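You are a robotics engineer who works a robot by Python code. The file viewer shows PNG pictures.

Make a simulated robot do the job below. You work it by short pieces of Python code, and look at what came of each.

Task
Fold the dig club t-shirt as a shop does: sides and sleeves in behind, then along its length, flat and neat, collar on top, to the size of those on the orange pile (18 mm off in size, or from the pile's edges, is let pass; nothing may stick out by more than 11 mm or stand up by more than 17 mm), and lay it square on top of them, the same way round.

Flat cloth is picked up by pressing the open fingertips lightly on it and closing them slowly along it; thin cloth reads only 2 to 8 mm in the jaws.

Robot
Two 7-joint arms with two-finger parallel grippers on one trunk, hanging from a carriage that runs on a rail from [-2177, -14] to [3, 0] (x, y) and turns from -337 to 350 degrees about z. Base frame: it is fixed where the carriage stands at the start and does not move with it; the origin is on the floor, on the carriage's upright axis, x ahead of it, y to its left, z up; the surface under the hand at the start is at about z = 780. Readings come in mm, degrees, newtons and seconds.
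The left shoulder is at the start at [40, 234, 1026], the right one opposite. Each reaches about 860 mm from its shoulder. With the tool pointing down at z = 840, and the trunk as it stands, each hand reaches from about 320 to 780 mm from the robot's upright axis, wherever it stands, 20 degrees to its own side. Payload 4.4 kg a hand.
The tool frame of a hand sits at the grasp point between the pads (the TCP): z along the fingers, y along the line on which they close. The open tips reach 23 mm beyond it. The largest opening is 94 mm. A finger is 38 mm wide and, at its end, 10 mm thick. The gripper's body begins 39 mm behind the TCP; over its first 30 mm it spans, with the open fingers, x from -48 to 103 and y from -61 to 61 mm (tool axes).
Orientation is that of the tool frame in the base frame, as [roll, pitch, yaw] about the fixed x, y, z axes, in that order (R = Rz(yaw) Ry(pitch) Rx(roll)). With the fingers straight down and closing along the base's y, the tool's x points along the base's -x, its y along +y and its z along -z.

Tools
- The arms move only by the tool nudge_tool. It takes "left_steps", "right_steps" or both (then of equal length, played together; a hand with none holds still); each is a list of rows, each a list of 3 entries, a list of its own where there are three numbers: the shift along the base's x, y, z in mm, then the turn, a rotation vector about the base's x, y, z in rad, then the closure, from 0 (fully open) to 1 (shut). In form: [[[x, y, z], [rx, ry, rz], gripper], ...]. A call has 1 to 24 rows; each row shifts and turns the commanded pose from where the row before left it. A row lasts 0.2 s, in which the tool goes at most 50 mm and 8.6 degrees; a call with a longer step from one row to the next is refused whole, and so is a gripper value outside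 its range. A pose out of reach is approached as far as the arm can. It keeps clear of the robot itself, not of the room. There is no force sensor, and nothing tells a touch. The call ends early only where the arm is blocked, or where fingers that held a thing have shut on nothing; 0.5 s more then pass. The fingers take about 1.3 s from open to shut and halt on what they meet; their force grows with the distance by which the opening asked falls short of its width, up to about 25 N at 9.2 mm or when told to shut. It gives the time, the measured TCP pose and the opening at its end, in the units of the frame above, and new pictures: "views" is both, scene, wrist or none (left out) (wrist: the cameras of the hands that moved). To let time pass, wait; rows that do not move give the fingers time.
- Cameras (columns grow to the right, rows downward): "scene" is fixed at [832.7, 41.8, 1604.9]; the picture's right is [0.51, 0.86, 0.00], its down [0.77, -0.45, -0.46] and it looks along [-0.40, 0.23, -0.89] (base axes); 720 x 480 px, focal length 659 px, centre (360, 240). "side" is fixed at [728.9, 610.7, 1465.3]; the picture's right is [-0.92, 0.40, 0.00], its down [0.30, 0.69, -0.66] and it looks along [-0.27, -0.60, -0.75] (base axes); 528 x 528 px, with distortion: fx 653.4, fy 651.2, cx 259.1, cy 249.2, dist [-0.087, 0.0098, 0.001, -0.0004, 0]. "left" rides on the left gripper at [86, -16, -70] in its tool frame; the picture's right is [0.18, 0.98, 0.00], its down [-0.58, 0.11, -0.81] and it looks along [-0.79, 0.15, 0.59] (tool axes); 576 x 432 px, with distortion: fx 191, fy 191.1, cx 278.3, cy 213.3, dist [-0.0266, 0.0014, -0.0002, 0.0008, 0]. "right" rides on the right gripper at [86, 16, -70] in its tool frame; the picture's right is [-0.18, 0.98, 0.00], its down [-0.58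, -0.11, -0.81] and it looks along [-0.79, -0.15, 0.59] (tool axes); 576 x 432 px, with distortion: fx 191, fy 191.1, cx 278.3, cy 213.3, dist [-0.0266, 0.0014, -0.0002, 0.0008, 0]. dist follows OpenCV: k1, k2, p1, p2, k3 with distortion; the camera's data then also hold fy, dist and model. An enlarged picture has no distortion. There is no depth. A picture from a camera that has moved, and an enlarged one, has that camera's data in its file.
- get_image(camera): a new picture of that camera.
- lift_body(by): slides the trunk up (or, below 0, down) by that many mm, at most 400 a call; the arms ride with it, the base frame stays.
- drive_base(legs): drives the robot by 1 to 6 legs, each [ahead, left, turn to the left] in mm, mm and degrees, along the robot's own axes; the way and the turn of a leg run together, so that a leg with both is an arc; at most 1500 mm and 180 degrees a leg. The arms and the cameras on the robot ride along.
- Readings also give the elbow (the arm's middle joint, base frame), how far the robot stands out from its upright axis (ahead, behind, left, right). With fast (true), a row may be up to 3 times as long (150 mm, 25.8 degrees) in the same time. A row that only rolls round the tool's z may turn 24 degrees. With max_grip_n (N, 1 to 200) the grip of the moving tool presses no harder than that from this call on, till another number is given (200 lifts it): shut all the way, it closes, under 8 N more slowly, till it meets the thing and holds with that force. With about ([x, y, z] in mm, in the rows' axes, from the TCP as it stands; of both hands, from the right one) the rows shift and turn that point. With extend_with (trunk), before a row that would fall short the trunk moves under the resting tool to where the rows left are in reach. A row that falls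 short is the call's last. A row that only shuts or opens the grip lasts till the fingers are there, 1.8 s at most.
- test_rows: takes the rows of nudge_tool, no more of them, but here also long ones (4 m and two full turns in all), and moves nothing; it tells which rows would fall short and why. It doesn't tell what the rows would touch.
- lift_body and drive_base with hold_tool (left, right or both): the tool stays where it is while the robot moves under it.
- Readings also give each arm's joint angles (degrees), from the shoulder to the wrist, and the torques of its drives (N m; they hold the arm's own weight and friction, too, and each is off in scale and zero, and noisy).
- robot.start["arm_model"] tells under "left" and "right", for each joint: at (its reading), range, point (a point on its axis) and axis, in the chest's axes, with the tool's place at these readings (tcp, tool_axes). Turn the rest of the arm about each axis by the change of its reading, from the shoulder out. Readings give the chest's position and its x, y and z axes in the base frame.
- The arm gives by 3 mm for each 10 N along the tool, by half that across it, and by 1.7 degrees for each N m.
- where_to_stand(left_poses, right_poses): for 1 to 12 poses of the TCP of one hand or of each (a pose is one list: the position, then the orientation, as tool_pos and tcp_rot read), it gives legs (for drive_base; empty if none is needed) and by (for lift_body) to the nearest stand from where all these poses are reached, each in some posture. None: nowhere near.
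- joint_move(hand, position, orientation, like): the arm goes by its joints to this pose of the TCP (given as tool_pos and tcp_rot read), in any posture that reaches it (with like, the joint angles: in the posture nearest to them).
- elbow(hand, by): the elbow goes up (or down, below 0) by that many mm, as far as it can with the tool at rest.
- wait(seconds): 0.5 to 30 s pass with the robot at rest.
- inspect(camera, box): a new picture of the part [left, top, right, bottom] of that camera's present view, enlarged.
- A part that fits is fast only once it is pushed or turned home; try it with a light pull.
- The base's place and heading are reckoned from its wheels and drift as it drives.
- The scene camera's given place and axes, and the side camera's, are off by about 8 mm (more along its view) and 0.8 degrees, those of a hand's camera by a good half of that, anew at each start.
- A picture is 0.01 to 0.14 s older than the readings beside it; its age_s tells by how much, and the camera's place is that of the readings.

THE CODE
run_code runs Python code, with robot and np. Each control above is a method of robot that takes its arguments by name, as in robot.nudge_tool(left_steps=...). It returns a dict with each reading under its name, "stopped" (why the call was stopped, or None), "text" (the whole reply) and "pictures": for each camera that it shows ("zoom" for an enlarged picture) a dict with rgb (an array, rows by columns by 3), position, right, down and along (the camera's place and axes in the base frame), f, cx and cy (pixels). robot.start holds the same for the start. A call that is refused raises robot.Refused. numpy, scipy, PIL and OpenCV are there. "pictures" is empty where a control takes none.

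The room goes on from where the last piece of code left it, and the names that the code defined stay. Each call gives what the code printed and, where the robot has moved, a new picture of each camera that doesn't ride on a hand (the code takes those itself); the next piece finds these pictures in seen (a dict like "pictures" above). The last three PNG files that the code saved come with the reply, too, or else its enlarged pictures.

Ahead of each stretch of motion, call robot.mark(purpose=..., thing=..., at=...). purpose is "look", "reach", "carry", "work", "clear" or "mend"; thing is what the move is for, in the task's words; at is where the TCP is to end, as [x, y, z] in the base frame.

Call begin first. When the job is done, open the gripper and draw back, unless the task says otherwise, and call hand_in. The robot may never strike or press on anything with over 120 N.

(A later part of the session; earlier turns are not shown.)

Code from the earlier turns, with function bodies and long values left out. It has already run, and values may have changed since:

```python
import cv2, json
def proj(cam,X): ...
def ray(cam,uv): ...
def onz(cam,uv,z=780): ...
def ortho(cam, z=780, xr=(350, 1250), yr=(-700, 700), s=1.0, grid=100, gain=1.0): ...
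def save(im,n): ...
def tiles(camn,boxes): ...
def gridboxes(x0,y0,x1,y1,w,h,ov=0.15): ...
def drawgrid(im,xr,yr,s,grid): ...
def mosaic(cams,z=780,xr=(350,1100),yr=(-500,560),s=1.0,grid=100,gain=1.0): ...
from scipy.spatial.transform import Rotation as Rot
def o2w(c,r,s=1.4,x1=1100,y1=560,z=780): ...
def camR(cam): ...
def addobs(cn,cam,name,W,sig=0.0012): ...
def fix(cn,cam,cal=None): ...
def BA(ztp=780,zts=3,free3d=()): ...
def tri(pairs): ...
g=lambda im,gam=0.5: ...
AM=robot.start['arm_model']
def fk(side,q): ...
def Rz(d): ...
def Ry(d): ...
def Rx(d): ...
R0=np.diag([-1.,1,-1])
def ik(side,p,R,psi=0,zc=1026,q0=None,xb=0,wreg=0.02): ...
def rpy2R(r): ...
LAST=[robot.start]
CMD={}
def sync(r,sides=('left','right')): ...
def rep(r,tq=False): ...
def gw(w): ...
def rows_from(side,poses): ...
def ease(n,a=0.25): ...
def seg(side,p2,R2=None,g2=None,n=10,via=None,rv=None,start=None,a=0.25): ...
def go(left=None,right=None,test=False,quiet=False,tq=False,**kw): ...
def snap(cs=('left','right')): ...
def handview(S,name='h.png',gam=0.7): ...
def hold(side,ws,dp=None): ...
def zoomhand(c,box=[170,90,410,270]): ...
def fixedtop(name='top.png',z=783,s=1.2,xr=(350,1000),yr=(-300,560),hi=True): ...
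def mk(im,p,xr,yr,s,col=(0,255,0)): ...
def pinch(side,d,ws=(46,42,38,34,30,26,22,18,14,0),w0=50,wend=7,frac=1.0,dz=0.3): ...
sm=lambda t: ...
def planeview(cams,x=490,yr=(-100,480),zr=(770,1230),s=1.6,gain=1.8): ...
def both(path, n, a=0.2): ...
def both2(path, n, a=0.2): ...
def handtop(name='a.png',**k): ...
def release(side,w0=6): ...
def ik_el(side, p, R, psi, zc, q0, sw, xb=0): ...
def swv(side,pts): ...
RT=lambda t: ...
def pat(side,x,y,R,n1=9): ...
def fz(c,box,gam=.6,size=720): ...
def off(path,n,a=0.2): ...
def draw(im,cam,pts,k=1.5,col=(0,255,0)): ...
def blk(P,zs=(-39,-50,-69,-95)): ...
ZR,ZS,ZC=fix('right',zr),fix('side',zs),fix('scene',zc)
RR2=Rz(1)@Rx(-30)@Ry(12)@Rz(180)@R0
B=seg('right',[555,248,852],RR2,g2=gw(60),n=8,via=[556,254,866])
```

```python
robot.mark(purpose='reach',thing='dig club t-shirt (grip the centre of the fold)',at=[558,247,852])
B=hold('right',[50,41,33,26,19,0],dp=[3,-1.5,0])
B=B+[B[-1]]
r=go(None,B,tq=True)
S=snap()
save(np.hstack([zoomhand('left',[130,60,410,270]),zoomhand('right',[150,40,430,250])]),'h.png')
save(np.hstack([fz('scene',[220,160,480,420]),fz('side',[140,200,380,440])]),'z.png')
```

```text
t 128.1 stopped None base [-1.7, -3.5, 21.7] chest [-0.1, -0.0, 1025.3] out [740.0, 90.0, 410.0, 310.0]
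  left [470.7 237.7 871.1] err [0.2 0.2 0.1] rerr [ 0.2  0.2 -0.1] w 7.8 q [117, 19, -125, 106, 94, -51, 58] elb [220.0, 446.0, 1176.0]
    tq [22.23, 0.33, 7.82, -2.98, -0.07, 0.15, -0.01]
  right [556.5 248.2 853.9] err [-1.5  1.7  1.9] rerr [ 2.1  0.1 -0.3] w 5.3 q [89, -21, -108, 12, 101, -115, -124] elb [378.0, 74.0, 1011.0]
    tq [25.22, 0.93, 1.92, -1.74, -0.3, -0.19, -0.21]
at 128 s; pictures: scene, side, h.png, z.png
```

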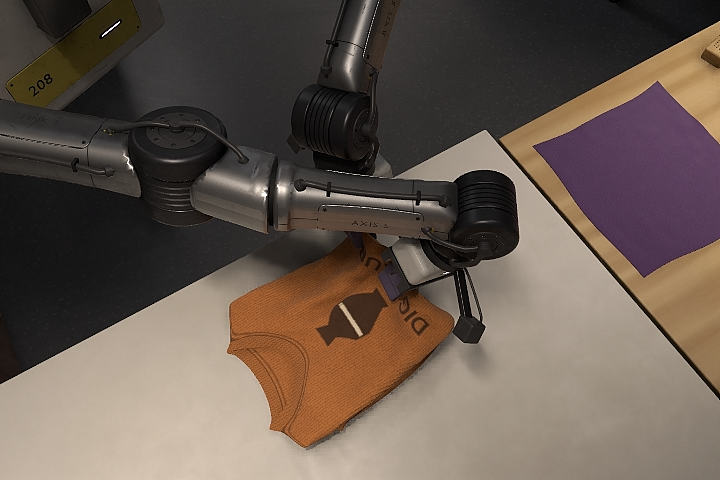

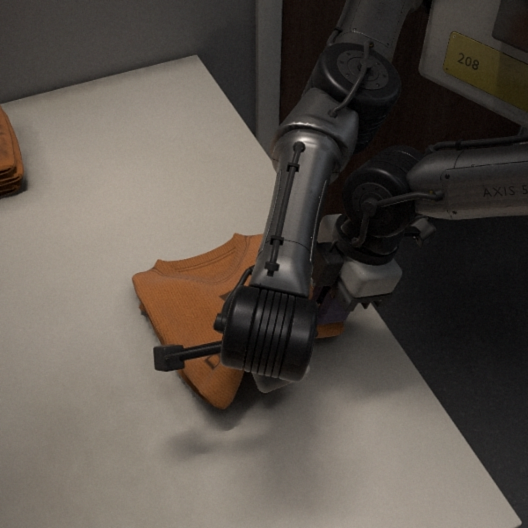

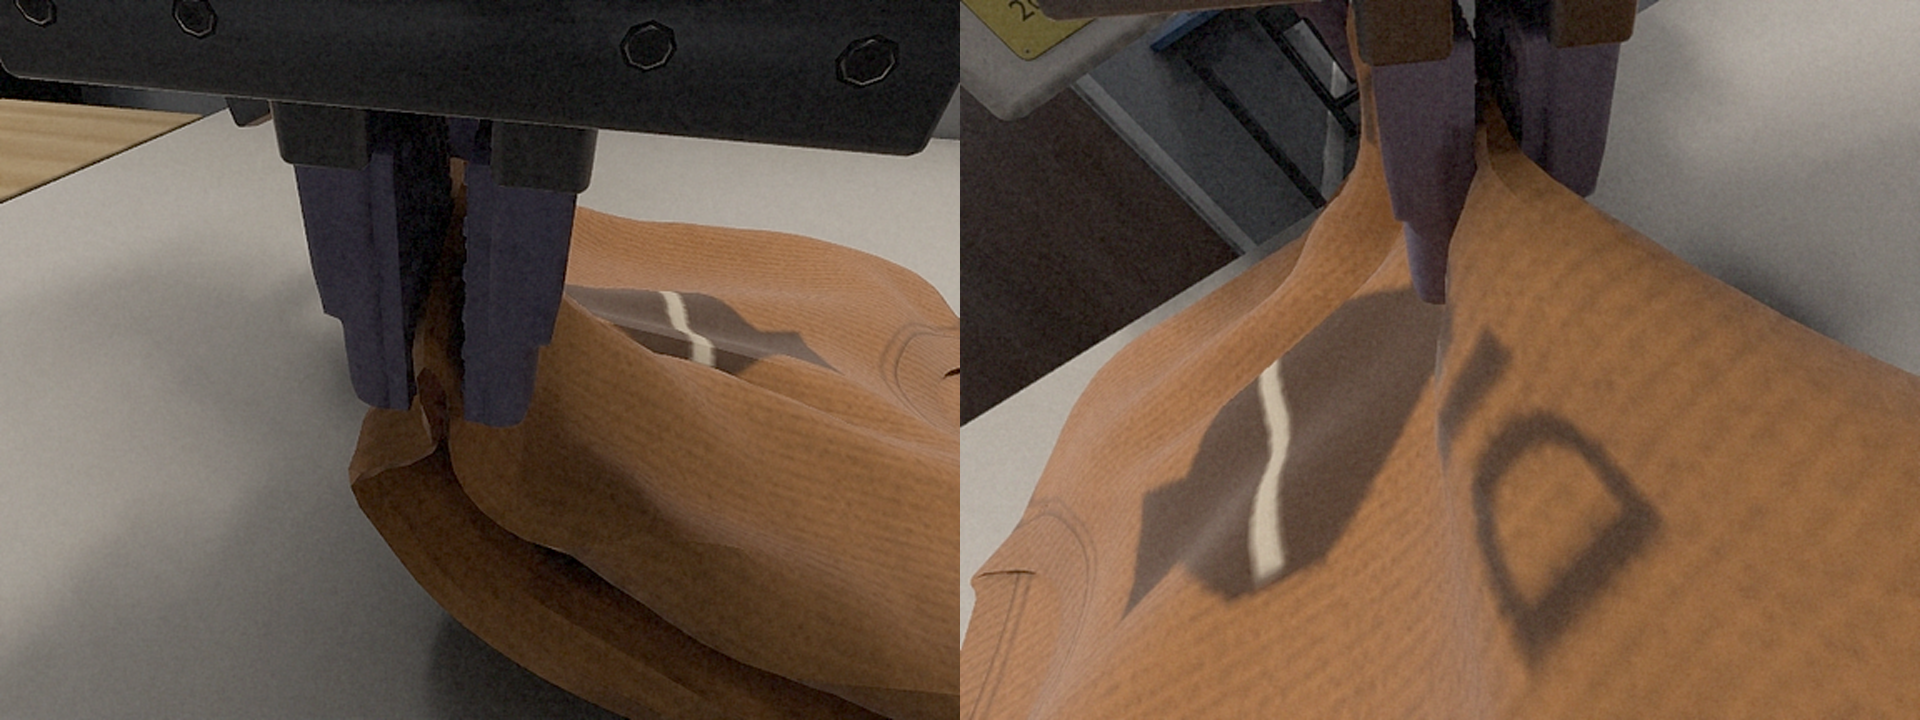

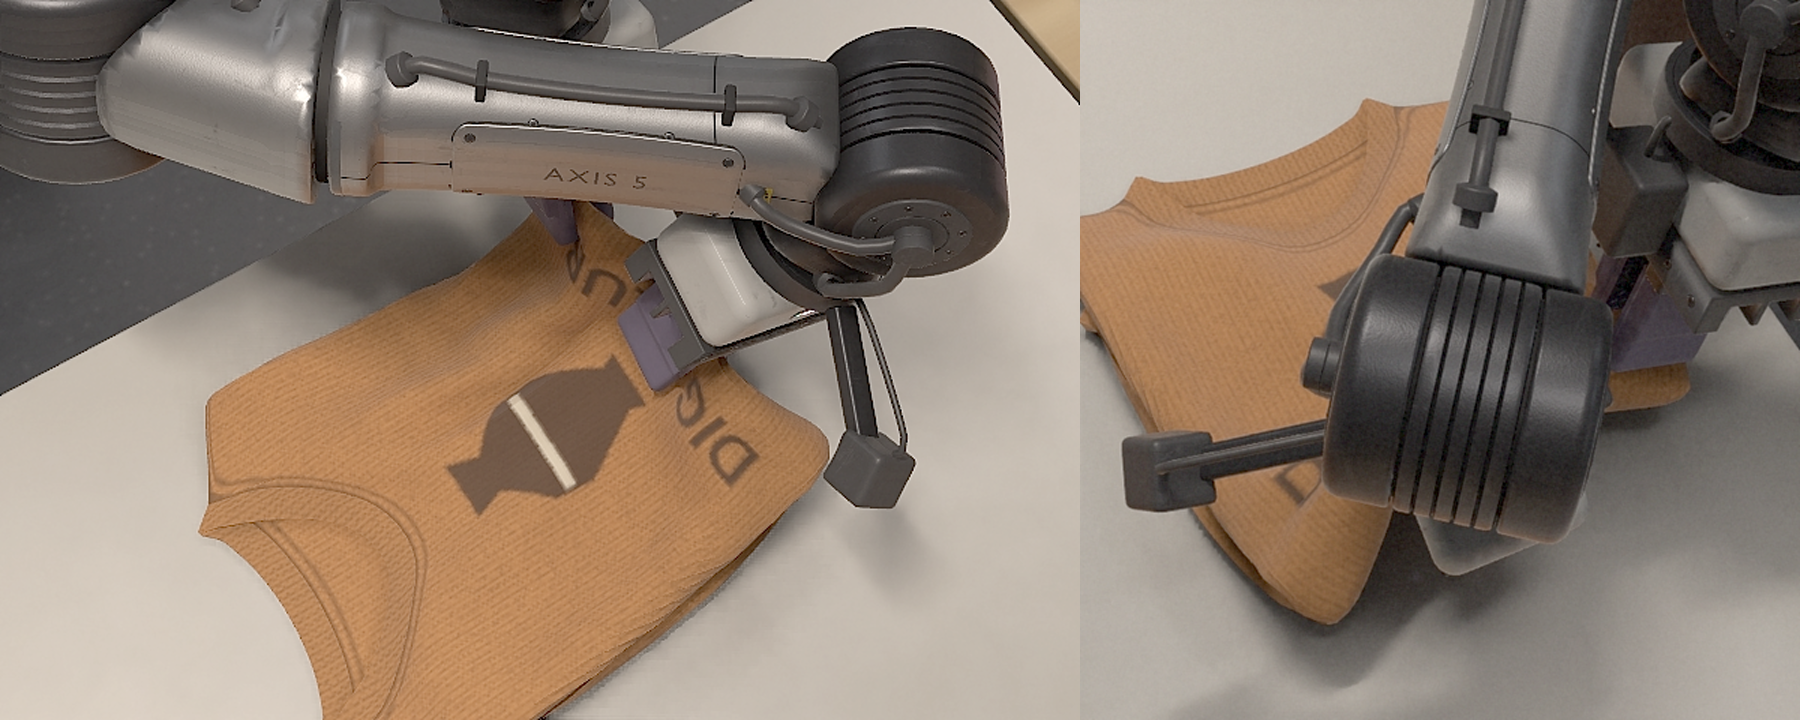

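```python
print(np.round(AM['right']['range']).tolist())
RLp=Rz(-60)@Ry(-35)@R0
A=hold('left',[20,34,44])
A=A+seg('left',[385,385,935],RLp,g2=0.0,n=15,via=[375,245,905],start=A[-1])
RH=Rz(-2)@Ry(3)@Rz(180)@R0
B=[(CMD['right'][0],CMD['right'][1],1.0)]*8
B=B+seg('right',[557,200,905],RH,n=10,start=B[-1])
for (p,R,gg) in A[3:10]: print(p.round(),(p+R@np.array([-19,0,23])).round(),(p+R@np.array([86,-16,-70])).round())
go(A,B,test=True)
q=LAST[0]['left_joint angles']
for psi,zc,dz in((21.7,1025,0),(55,1275,250)):
    q,e,pts=ik('left',A[-1][0]+[0,0,dz],RLp,psi,zc,q); print(q.round(),round(e,1),pts[3].round(),pts[5].round())
```

```text
[[-66.0, 170.0], [-23.0, 147.0], [-147.0, 147.0], [2.0, 144.0], [-164.0, 164.0], [-115.0, 115.0], [-172.0, 172.0]]
[466. 238. 873.] [491. 236. 856.] [362. 228. 914.]
[458. 239. 876.] [483. 236. 860.] [353. 234. 916.]
[447. 242. 880.] [472. 237. 865.] [341. 244. 918.]
[434. 247. 885.] [459. 240. 871.] [329. 259. 921.]
[423. 254. 891.] [448. 245. 877.] [318. 274. 924.]
[413. 262. 896.] [438. 251. 883.] [310. 292. 926.]
[405. 272. 901.] [428. 259. 889.] [303. 311. 929.]
max step [(np.float64(19.7), np.float64(4.9)), (np.float64(8.6), np.float64(3.8))]
every row is in reach
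[ 107.   58. -105.  110.  119.  -58.  -38.] 0.0 [  38.  594. 1081.] [ 339.  465. 1068.]
[ 98.  10. -95.  76. 127. -67. -56.] 0.0 [  13.  492. 1324.] [ 339.  465. 1318.]
at 128 s; pictures: scene, side
```

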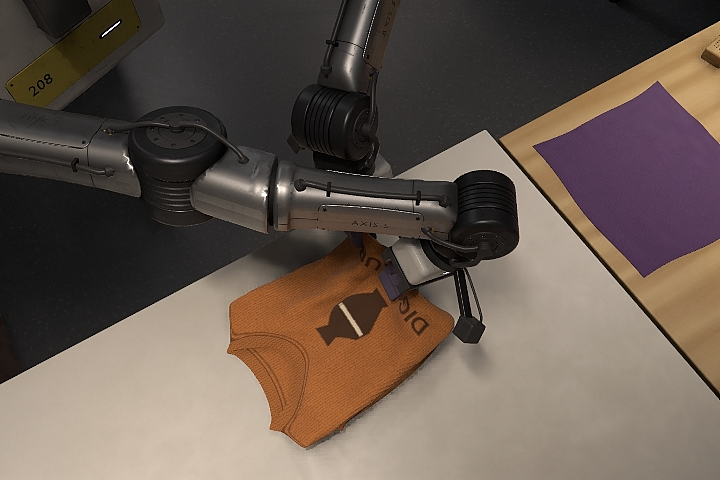

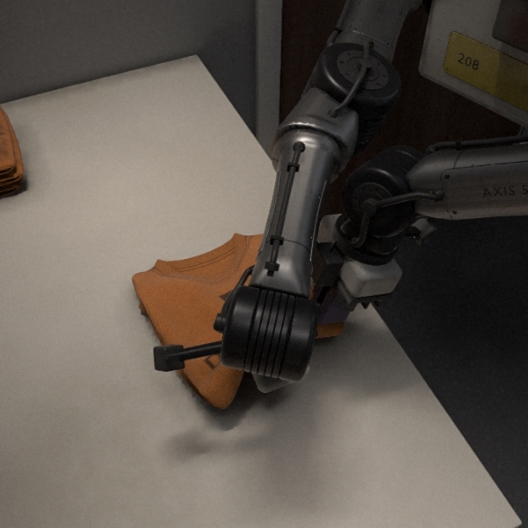

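```python
c=fix('scene',seen['scene'])
for P in ([38,594],[38,680],[-60,680],[150,680]):
    print(P,proj(c,np.array([[P[0],P[1],z] for z in (0,500,800,1081.)])).round().tolist())
print(onz(c,(615,0),50))
```

```text
[38, 594] [[392.0, 203.0], [399.0, 83.0], [406.0, -32.0], [416.0, -201.0]]
[38, 680] [[418.0, 189.0], [433.0, 68.0], [447.0, -49.0], [467.0, -220.0]]
[-60, 680] [[399.0, 165.0], [408.0, 39.0], [417.0, -80.0], [429.0, -251.0]]
[150, 680] [[440.0, 219.0], [462.0, 102.0], [484.0, -12.0], [516.0, -180.0]]
[[-215.11994317 1611.59925884   50.        ]]
at 128 s; pictures: none, as the robot has not moved
```

```python
robot.mark(purpose='clear',thing='dig club t-shirt (left hand lets go, the right keeps it)',at=[385,385,935])
r=go(A,B,tq=True)
S=snap()
handview(S,'h.png')
save(np.hstack([fz('scene',[180,180,480,480]),fz('side',[100,180,380,460])]),'z.png')
```

```text
t 132.9 stopped None base [-1.7, -3.5, 21.7] chest [0.0, -0.0, 1024.9] out [700.0, 90.0, 610.0, 370.0]
  left [385.  385.2 935.4] err [0.  0.2 0.4] rerr [-0.  -0.  -0.2] w 93.8 q [113, 57, -112, 110, 122, -55, -41] elb [38.0, 590.0, 1101.0]
    tq [18.15, -3.2, 9.06, -1.89, 0.17, 0.33, 0.01]
  right [556.  201.3 907. ] err [-1.   1.3  2. ] rerr [ 1.7 -0.2  0.2] w 5.1 q [99, 14, -97, 74, 102, -86, -97] elb [487.0, -122.0, 1077.0]
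    tq [25.22, 1.15, 8.78, -1.44, -0.03, 0.05, -0.2]
at 133 s; pictures: scene, side, h.png, z.png
```

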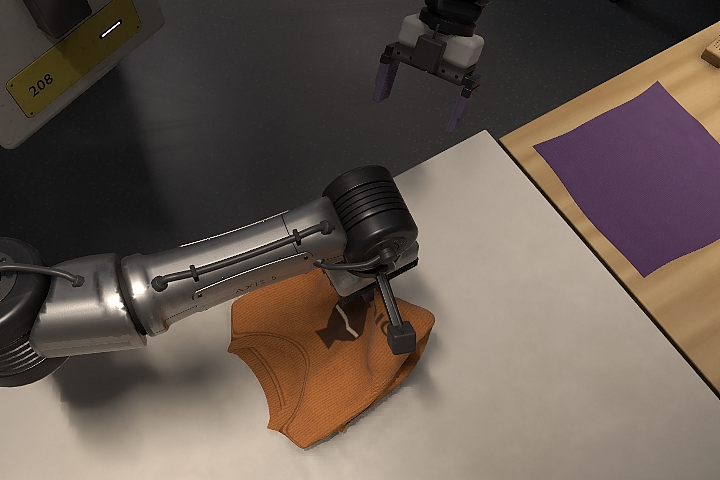

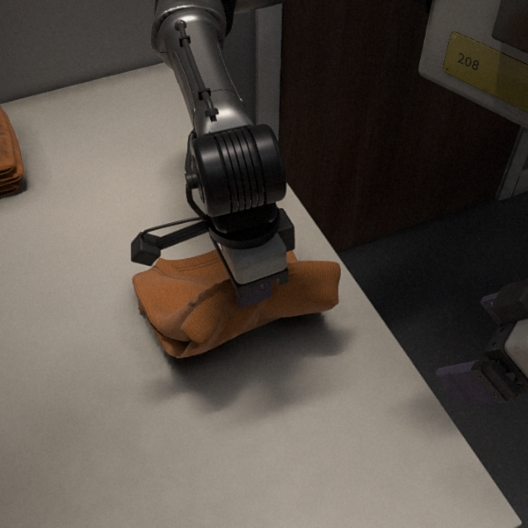

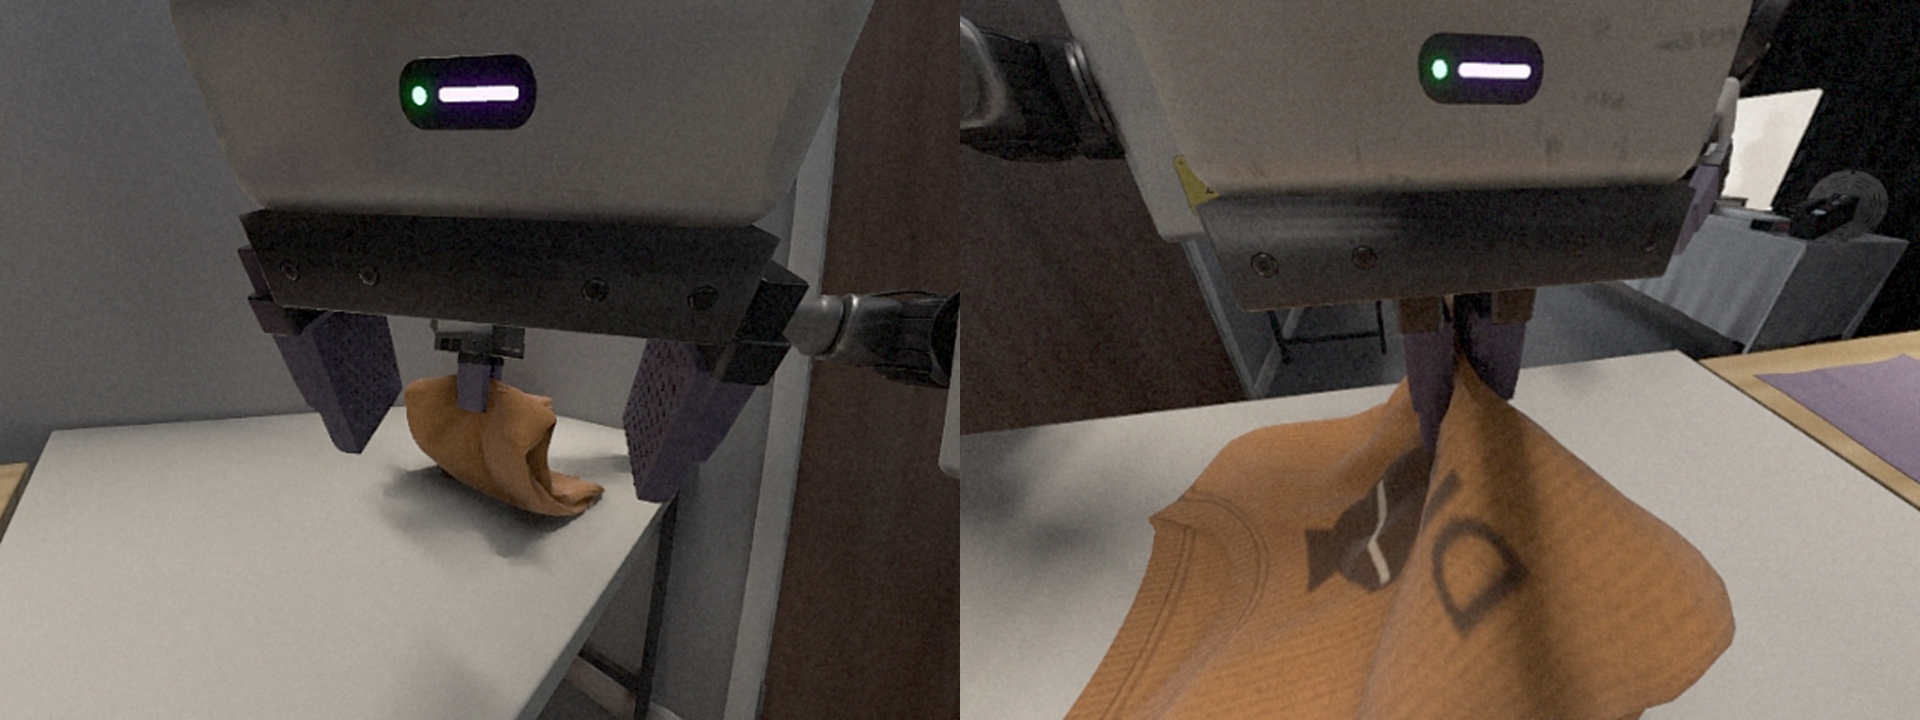

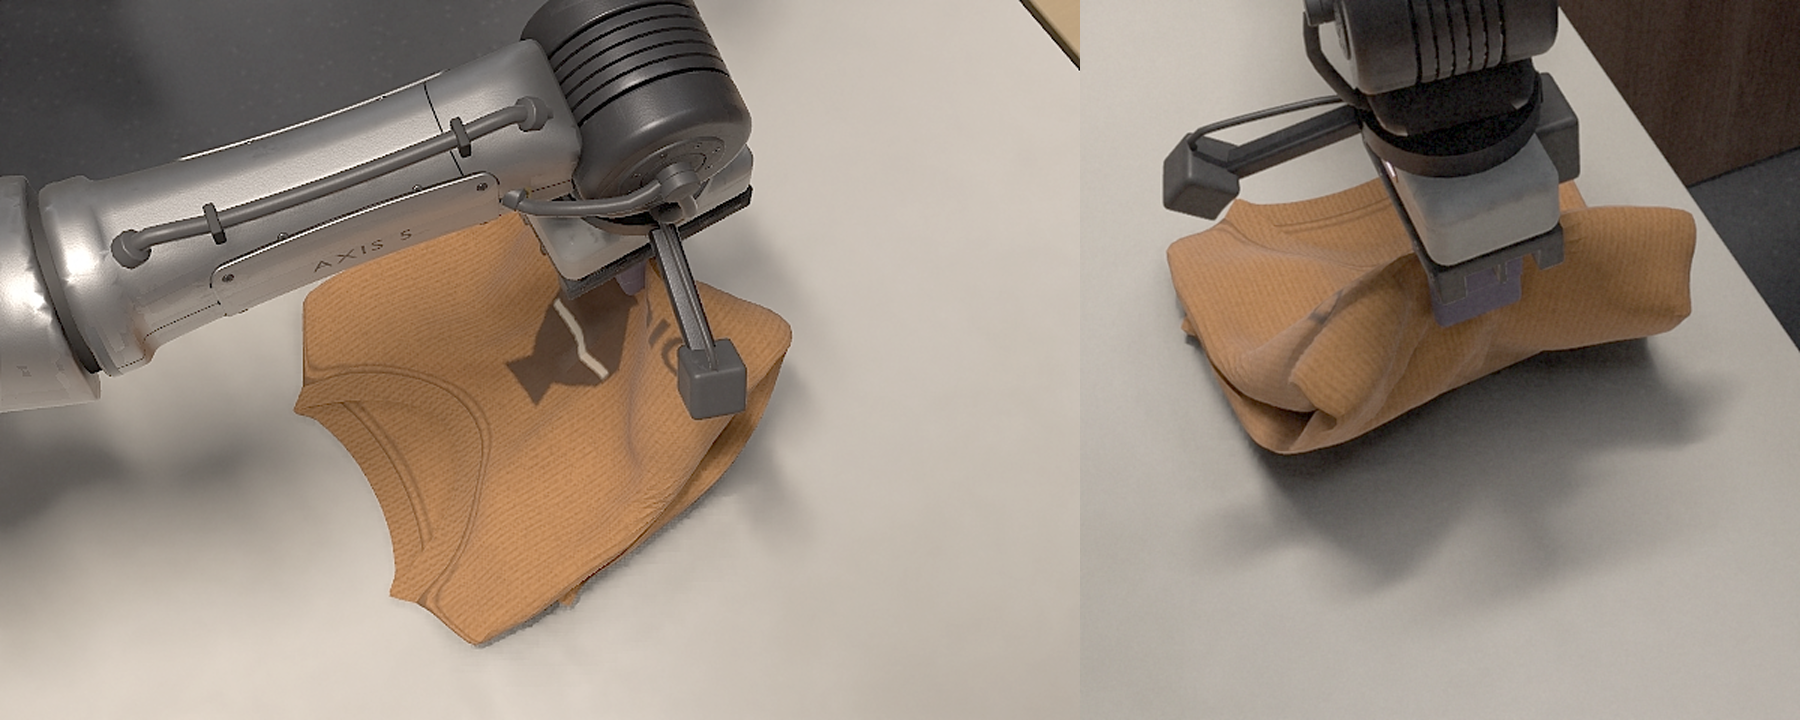

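```python
robot.mark(purpose='carry',thing='folded dig club t-shirt',at=[556,201,1157])
r=robot.lift_body(by=250); sync(r); rep(r)
S=snap()
handview(S,'h.png')
save(np.hstack([fz('scene',[250,100,610,460]),fz('side',[100,180,420,528])]),'z.png')
```

```text
t 136.7 stopped None base [-1.7, -3.5, 21.7] chest [-0.1, -0.2, 1276.5] out [700.0, 90.0, 610.0, 370.0]
  left [ 385.2  384.9 1184.2] err [0. 0. 0.] rerr [0. 0. 0.] w 93.8 q [112, 57, -112, 110, 122, -54, -41] elb [39.0, 590.0, 1352.0]
  right [ 556.   201.6 1156.2] err [0. 0. 0.] rerr [0. 0. 0.] w 5.1 q [99, 14, -97, 74, 103, -86, -97] elb [487.0, -121.0, 1329.0]
at 137 s; pictures: scene, side, h.png, z.png
```

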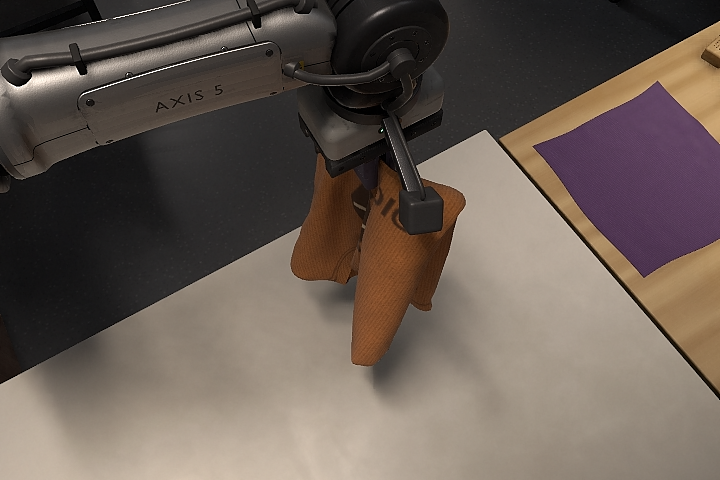

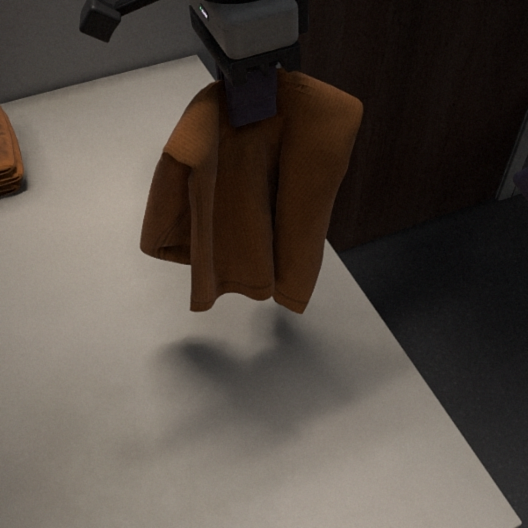

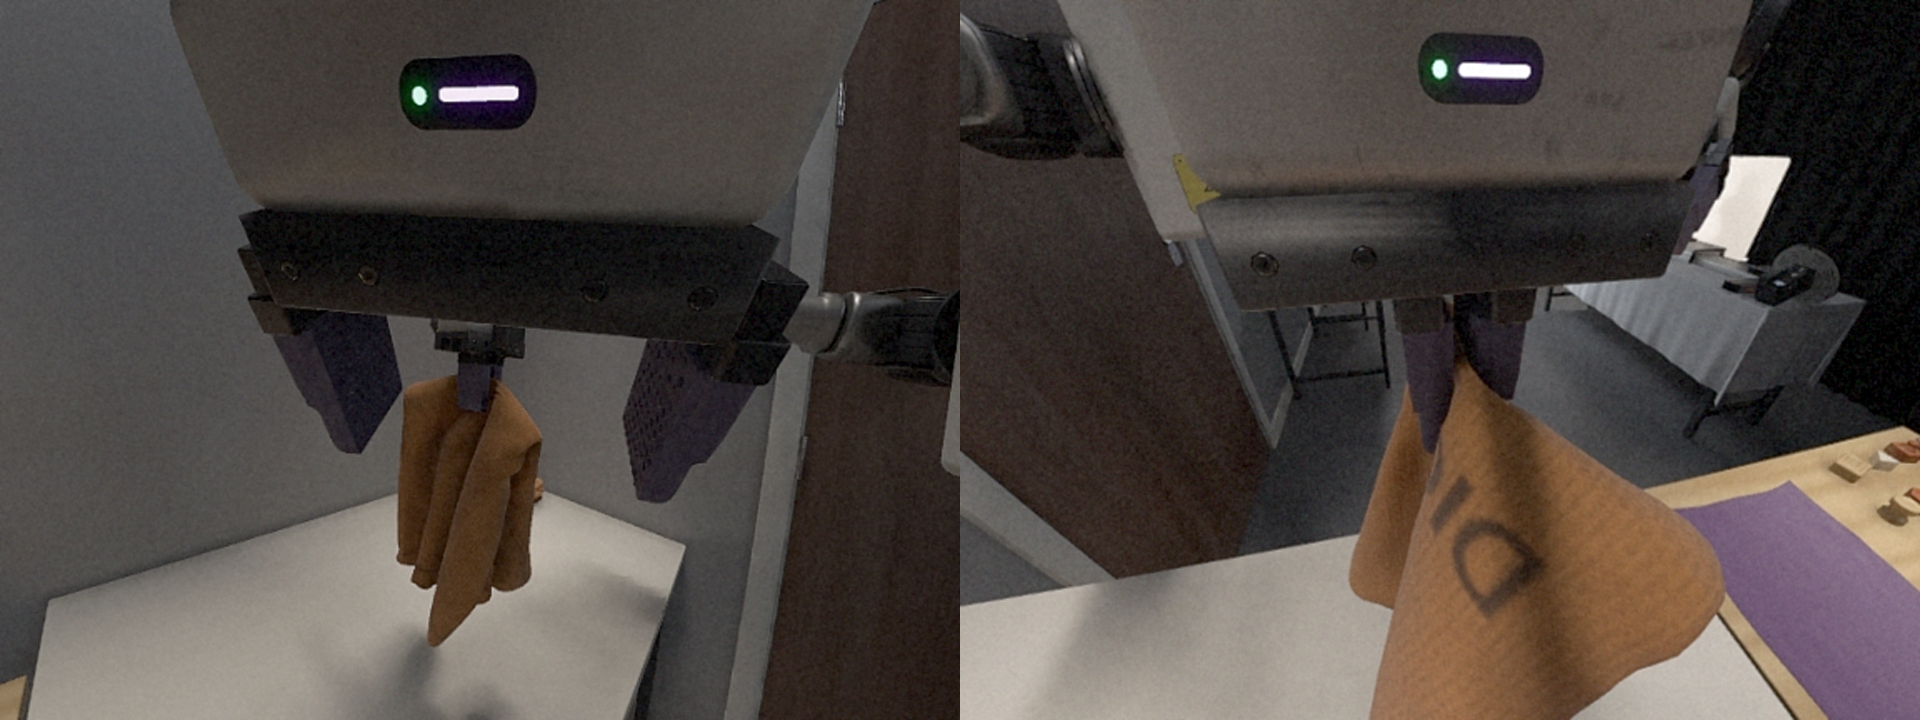

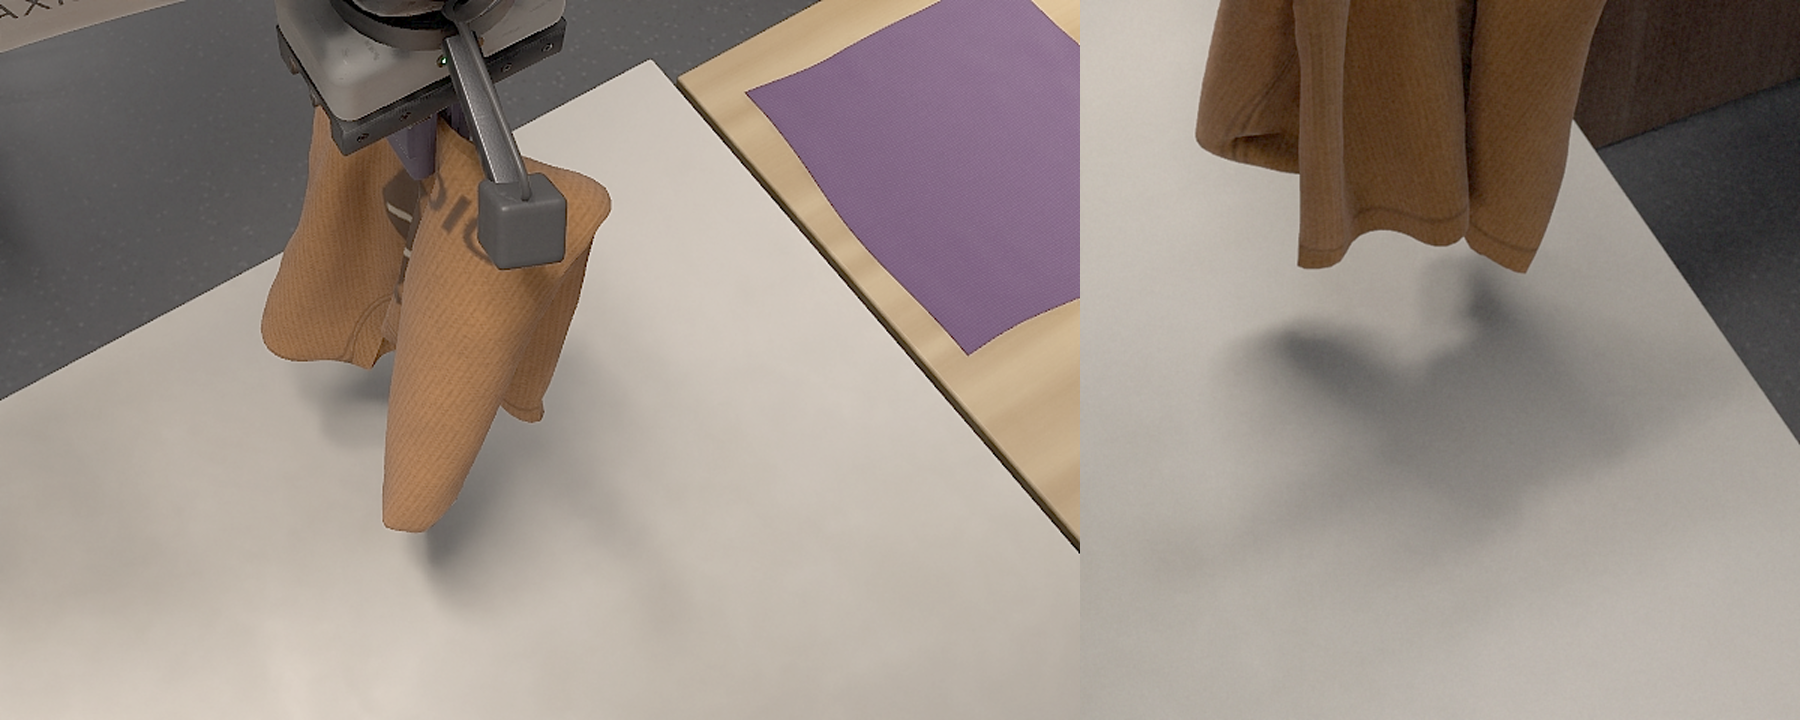

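```python
zs=robot.inspect(camera='side',box=[110,50,390,330])['pictures']['zoom']
zc=robot.inspect(camera='scene',box=[200,130,560,380])['pictures']['zoom']
zl=robot.inspect(camera='left',box=[170,30,410,215])['pictures']['zoom']
print(zs['rgb'].shape,zc['rgb'].shape,zl['rgb'].shape)
up=lambda im,k:cv2.resize(im,None,fx=k,fy=k,interpolation=cv2.INTER_CUBIC)
save(up(g(zs['rgb'],.45),2),'a.png');save(up(g(zc['rgb'],.55),2),'b.png');save(up(g(zl['rgb'],.5),2),'c.png')
```

```text
(528, 528, 3) (480, 720, 3) (435, 576, 3)
at 137 s; pictures: a.png, b.png, c.png
```

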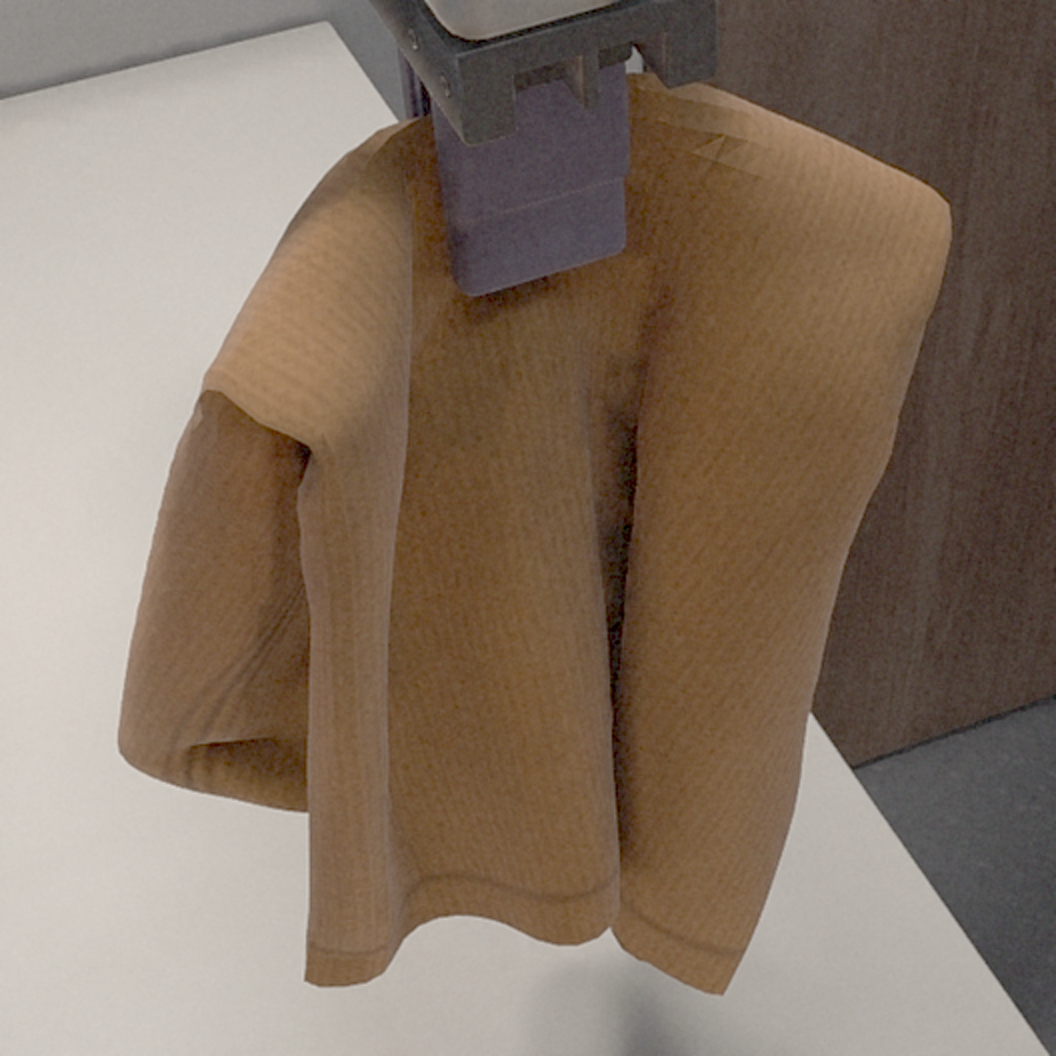

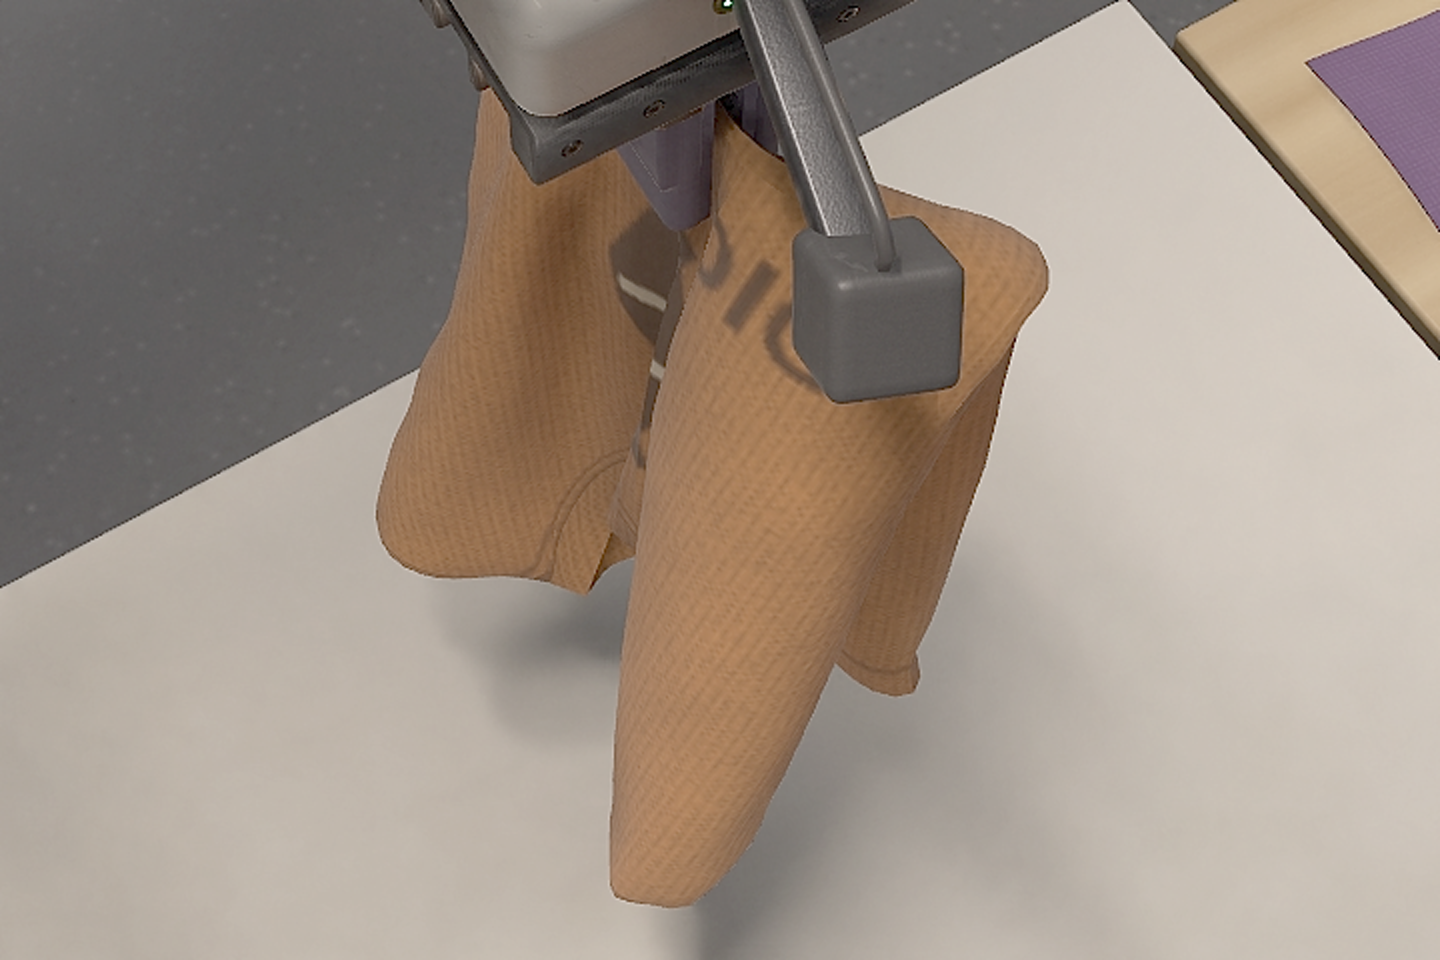

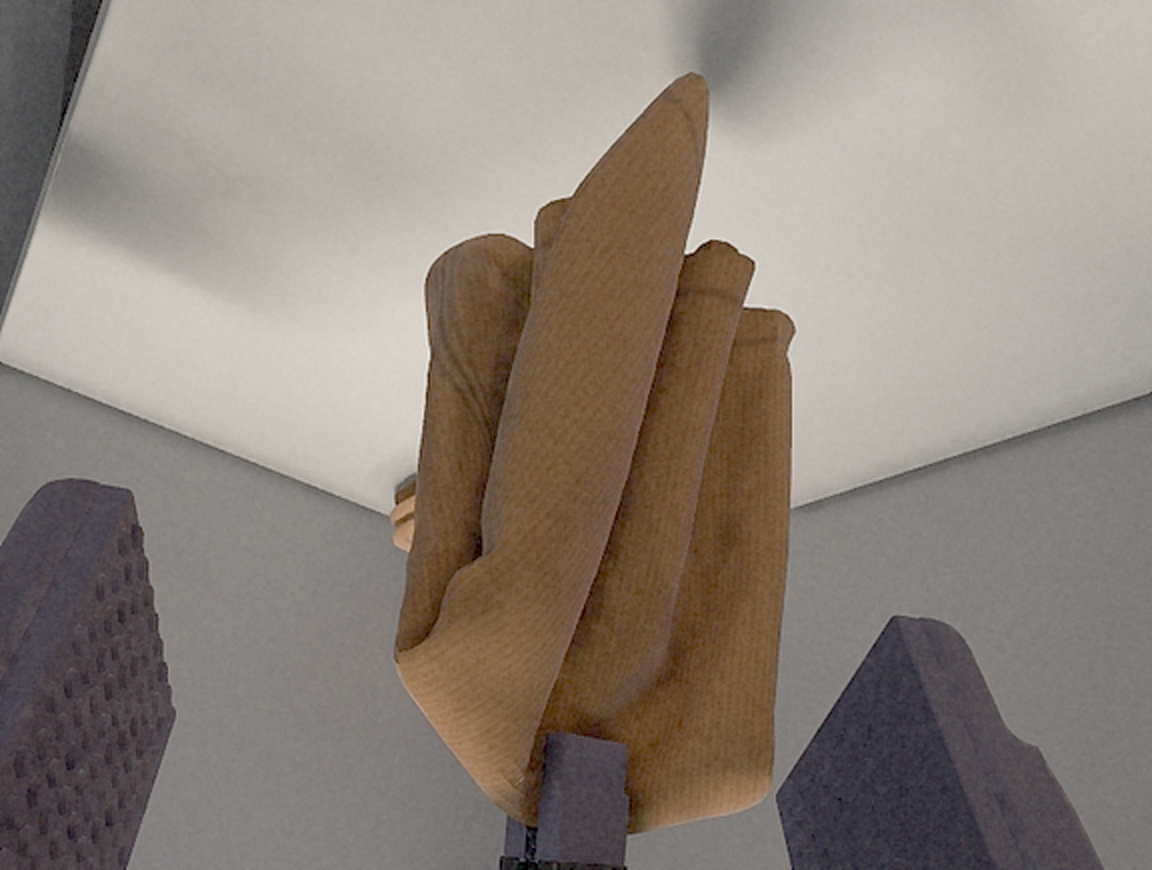

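```python
ZS,ZC,ZL=fix('side',zs),fix('scene',zc),fix('left',zl)
h=lambda u,v:(u/2,v/2)
T=CMD['right'][0]
for n,obs in dict(hem_near=[(ZS,h(722,995)),(ZL,h(695,73))],hem_mid=[(ZS,h(580,945)),(ZL,h(720,242))],hem_far=[(ZS,h(325,986)),(ZL,h(780,315)),(ZC,h(905,693))],
   sh_far=[(ZS,h(125,762)),(ZC,h(650,905))],sh_near=[(ZC,h(395,560)),(ZL,h(490,236))],neck_near=[(ZC,h(586,594)),(ZL,h(552,200))],
   top_near=[(ZS,h(948,205)),(ZL,h(398,655))],top_far=[(ZS,h(300,440)),(ZC,h(1045,280)),(ZL,h(770,790))]).items():
    p,e=tri(obs); print(n,(p-T).round(),e)
```

```text
hem_near [ -30.   63. -245.] [0.0, 0.0]
hem_mid [   8.   49. -215.] [1.8, 1.8]
hem_far [  75.   29. -227.] [1.3, 2.2, 3.3]
sh_far [  98.  -64. -218.] [2.7, 2.7]
sh_near [ -37.  -64. -249.] [9.7, 9.7]
neck_near [ -14.  -27. -261.] [4.9, 4.9]
top_near [-97.  18. -29.] [1.5, 1.5]
top_far [ 74.  48. -14.] [2.8, 2.8, 2.7]
at 137 s; pictures: none, as the robot has not moved
```

```python
def RP(yaw,t=0,lam=9): return Ry(-t)@Rz(yaw)@Ry(lam)@Rz(180)@R0
def carry_path(n=42,pend=(960,-286,1125),tend=45):
    p0=CMD['right'][0]; out=[]
    s=ease(n,0.15)
    for k in s:
        u=k**1.6
        p=(1-u)**2*p0+2*u*(1-u)*np.array([830,90,1150])+u*u*np.array(pend,float)
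        yaw=-2-268*min(1,k/0.97)
        t=tend*np.clip((k-0.55)/0.45,0,1)**1.5
        lam=3+6*min(1,k*3)
        out.append((p,RP(yaw,t,lam),1.0))
    return out
for psi in (50,58):
    q=np.array(LAST[0]['right_joint angles'])
    for ps in np.linspace(21.7,psi,6): q,e,pts=ik('right',*CMD['right'],ps,1276,q)
    print('psi',psi,q.round(),pts[3].round())
    P=carry_path()
    for i,(p,R,_) in enumerate(P):
        q,e,pts=ik('right',p,R,psi,1276,q)
        if i%4==1: print(i,p.round(),q.round(),round(e,1),'elb',pts[3].round(),'sw',round(swv('right',pts)))
rows=[np.degrees(Rot.from_matrix(P[i+1][1]@P[i][1].T).magnitude()) for i in range(len(P)-1)]; print(np.round(rows,1))
```

```text
psi 50 [ 103.   56. -101.  104.  100.  -86.  -81.] [ 578. -130. 1325.]
1 [ 557.  201. 1156.] [ 104.   55. -102.  103.  101.  -87.  -76.] 0.0 elb [ 578. -127. 1326.] sw 6
5 [ 570.  196. 1156.] [ 104.   57. -102.  102.  101.  -85.  -56.] 0.0 elb [ 577. -138. 1325.] sw 6
9 [ 599.  182. 1155.] [ 105.   60. -103.  101.  100.  -82.  -32.] 0.0 elb [ 576. -160. 1323.] sw 6
13 [ 638.  160. 1154.] [ 105.   64. -104.   99.   98.  -80.   -8.] 0.0 elb [ 573. -184. 1319.] sw 5
17 [ 684.  129. 1152.] [ 106.   67. -106.   95.   94.  -80.   15.] 0.0 elb [ 569. -203. 1316.] sw 5
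21 [ 734.   88. 1149.] [ 107.   69. -107.   89.   91.  -81.   37.] 0.0 elb [ 566. -218. 1314.] sw 5
25 [ 787.   33. 1146.] [ 107.   72. -109.   83.   85.  -82.   58.] 0.0 elb [ 562. -235. 1309.] sw 5
29 [ 840.  -37. 1141.] [ 107.   76. -109.   78.   76.  -79.   80.] 0.0 elb [ 554. -259. 1301.] sw 5
33 [ 891. -125. 1136.] [ 106.   81. -110.   71.   68.  -70.  102.] 0.0 elb [ 542. -286. 1290.] sw 5
37 [ 939. -228. 1129.] [ 103.   85. -110.   59.   66.  -56.  122.] 0.0 elb [ 530. -309. 1280.] sw 6
41 [ 960. -286. 1125.] [ 101.   86. -111.   52.   68.  -44.  123.] 0.0 elb [ 527. -315. 1276.] sw 9
psi 58 [ 105.   68. -102.  111.   99.  -88.  -78.] [ 592. -129. 1313.]
1 [ 557.  201. 1156.] [ 105.   68. -102.  110.   99.  -89.  -73.] 0.0 elb [ 592. -126. 1315.] sw 3
5 [ 570.  196. 1156.] [ 105.   69. -102.  109.  100.  -87.  -53.] 0.0 elb [ 591. -138. 1312.] sw 3
9 [ 599.  182. 1155.] [ 106.   73. -103.  107.   98.  -85.  -29.] 0.0 elb [ 588. -160. 1308.] sw 2
13 [ 638.  160. 1154.] [ 107.   77. -103.  105.   95.  -83.   -6.] 0.0 elb [ 582. -186. 1301.] sw 1
17 [ 684.  129. 1152.] [ 107.   80. -104.  101.   91.  -84.   17.] 0.0 elb [ 577. -205. 1296.] sw 0
21 [ 734.   88. 1149.] [ 107.   83. -104.   95.   87.  -86.   38.] 0.0 elb [ 572. -221. 1292.] sw -1
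25 [ 787.   33. 1146.] [ 108.   86. -105.   89.   80.  -86.   58.] 0.0 elb [ 566. -237. 1286.] sw -1
29 [ 840.  -37. 1141.] [ 107.   90. -105.   83.   71.  -83.   79.] 0.0 elb [ 555. -260. 1278.] sw -2
33 [ 891. -125. 1136.] [ 107.   94. -105.   75.   63.  -74.  100.] 0.0 elb [ 541. -285. 1269.] sw -2
37 [ 939. -228. 1129.] [ 108.   98. -108.   63.   61.  -59.  119.] 0.0 elb [ 528. -305. 1260.] sw -2
41 [ 960. -286. 1125.] [ 109.   99. -110.   55.   63.  -48.  119.] 0.0 elb [ 524. -310. 1256.] sw 0
[2.9 4.  5.2 6.4 7.4 7.4 7.4 7.4 7.4 7.4 7.4 7.4 7.4 7.4 7.4 7.4 7.4 7.4
 7.4 7.4 7.4 7.4 7.4 7.5 7.5 7.6 7.7 7.7 7.8 7.8 7.9 8.  8.  8.1 8.1 8.2
 7.1 5.9 2.2 1.5 0.9]
at 137 s; pictures: none, as the robot has not moved
```

```python
robot.mark(purpose='carry',thing='folded dig club t-shirt',at=[960,-286,1125])
r=robot.drive_base(legs=[[0,0,31]],hold_tool='both'); rep(r); sync(r)
print(r['text'][:600])
```

```text
t 141.7 stopped None base [2.1, -2.7, 52.6] chest [-0.1, 0.1, 1276.0] out [640.0, 90.0, 360.0, 620.0]
  left [ 386.   384.  1185.4] err [ 0.8 -0.9  1.2] rerr [-0.   0.1  0.2] w 93.8 q [102, 13, -101, 79, 132, -62, -58] elb [16.0, 498.0, 1346.0]
  right [ 556.7  200.7 1157.5] err [ 0.7 -0.9  1.3] rerr [ 0.1 -0.1  0.1] w 5.1 q [103, 60, -100, 107, 99, -87, -80] elb [583.0, -131.0, 1319.0]
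t: 141.7
left_tool_pos: [386.0, 384.0, 1185.4]
left_tcp_rot: [-179.8, 34.9, 120.2]
left_gripper_width: 93.8
left_joint angles: [101.8, 13.1, -101.4, 78.8, 132.2, -62.5, -57.5]
left_joint torques: [24.8, 0.27, 8.83, -2.37, 0.28, 0.13, 0.01]
left_elbow: [16.0, 498.0, 1346.0]
right_tool_pos: [556.7, 200.7, 1157.5]
right_tcp_rot: [-178.2, 2.9, -1.6]
right_gripper_width: 5.1
right_joint angles: [102.9, 60.0, -99.9, 106.6, 99.1, -87.2, -79.8]
right_joint torques: [17.64, -2.11, 8.83, -0.71, -0.16, 0.14, -0.22]
right_elbow: [583.0, -131.0, 1319.0]
trunk travel left (down, up): [-413.0, 357.0]
robot x
at 142 s; pictures: scene, side
```

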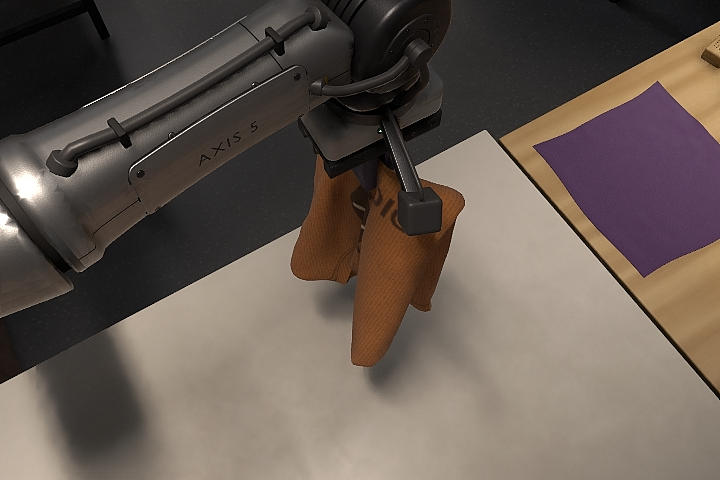

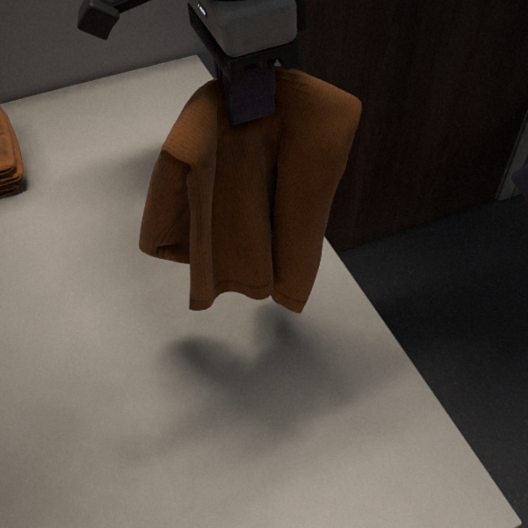

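```python
P=carry_path()
go(None,P[:22],test=True)
r=go(None,P[:22])
RLv=Rz(-47)@Ry(-52)@R0
A=seg('left',[496,80,960],RLv,n=20,via=[450,200,1060])
go(A,P[22:],test=True)
```

```text
max step [(np.float64(17.3), np.float64(7.4))]
every row is in reach
t 147.0 stopped None base [2.1, -2.7, 52.6] chest [0.0, -0.0, 1273.7] out [640.0, 90.0, 360.0, 650.0]
  left [ 386.1  383.9 1185.1] err [ 0.1 -0.1 -0.3] rerr [-0.1 -0.1  0. ] w 93.8 q [102, 13, -101, 79, 132, -63, -57] elb [16.0, 497.0, 1345.0]
  right [ 734.2   86.7 1150.1] err [-0.  -0.5  0.2] rerr [-0.2 -0.2 -0. ] w 4.6 q [107, 74, -106, 91, 89, -83, 37] elb [569.0, -220.0, 1305.0]
max step [(np.float64(26.9), np.float64(1.3)), (np.float64(30.1), np.float64(8.2))]
every row is in reach
at 147 s; pictures: scene, side
```

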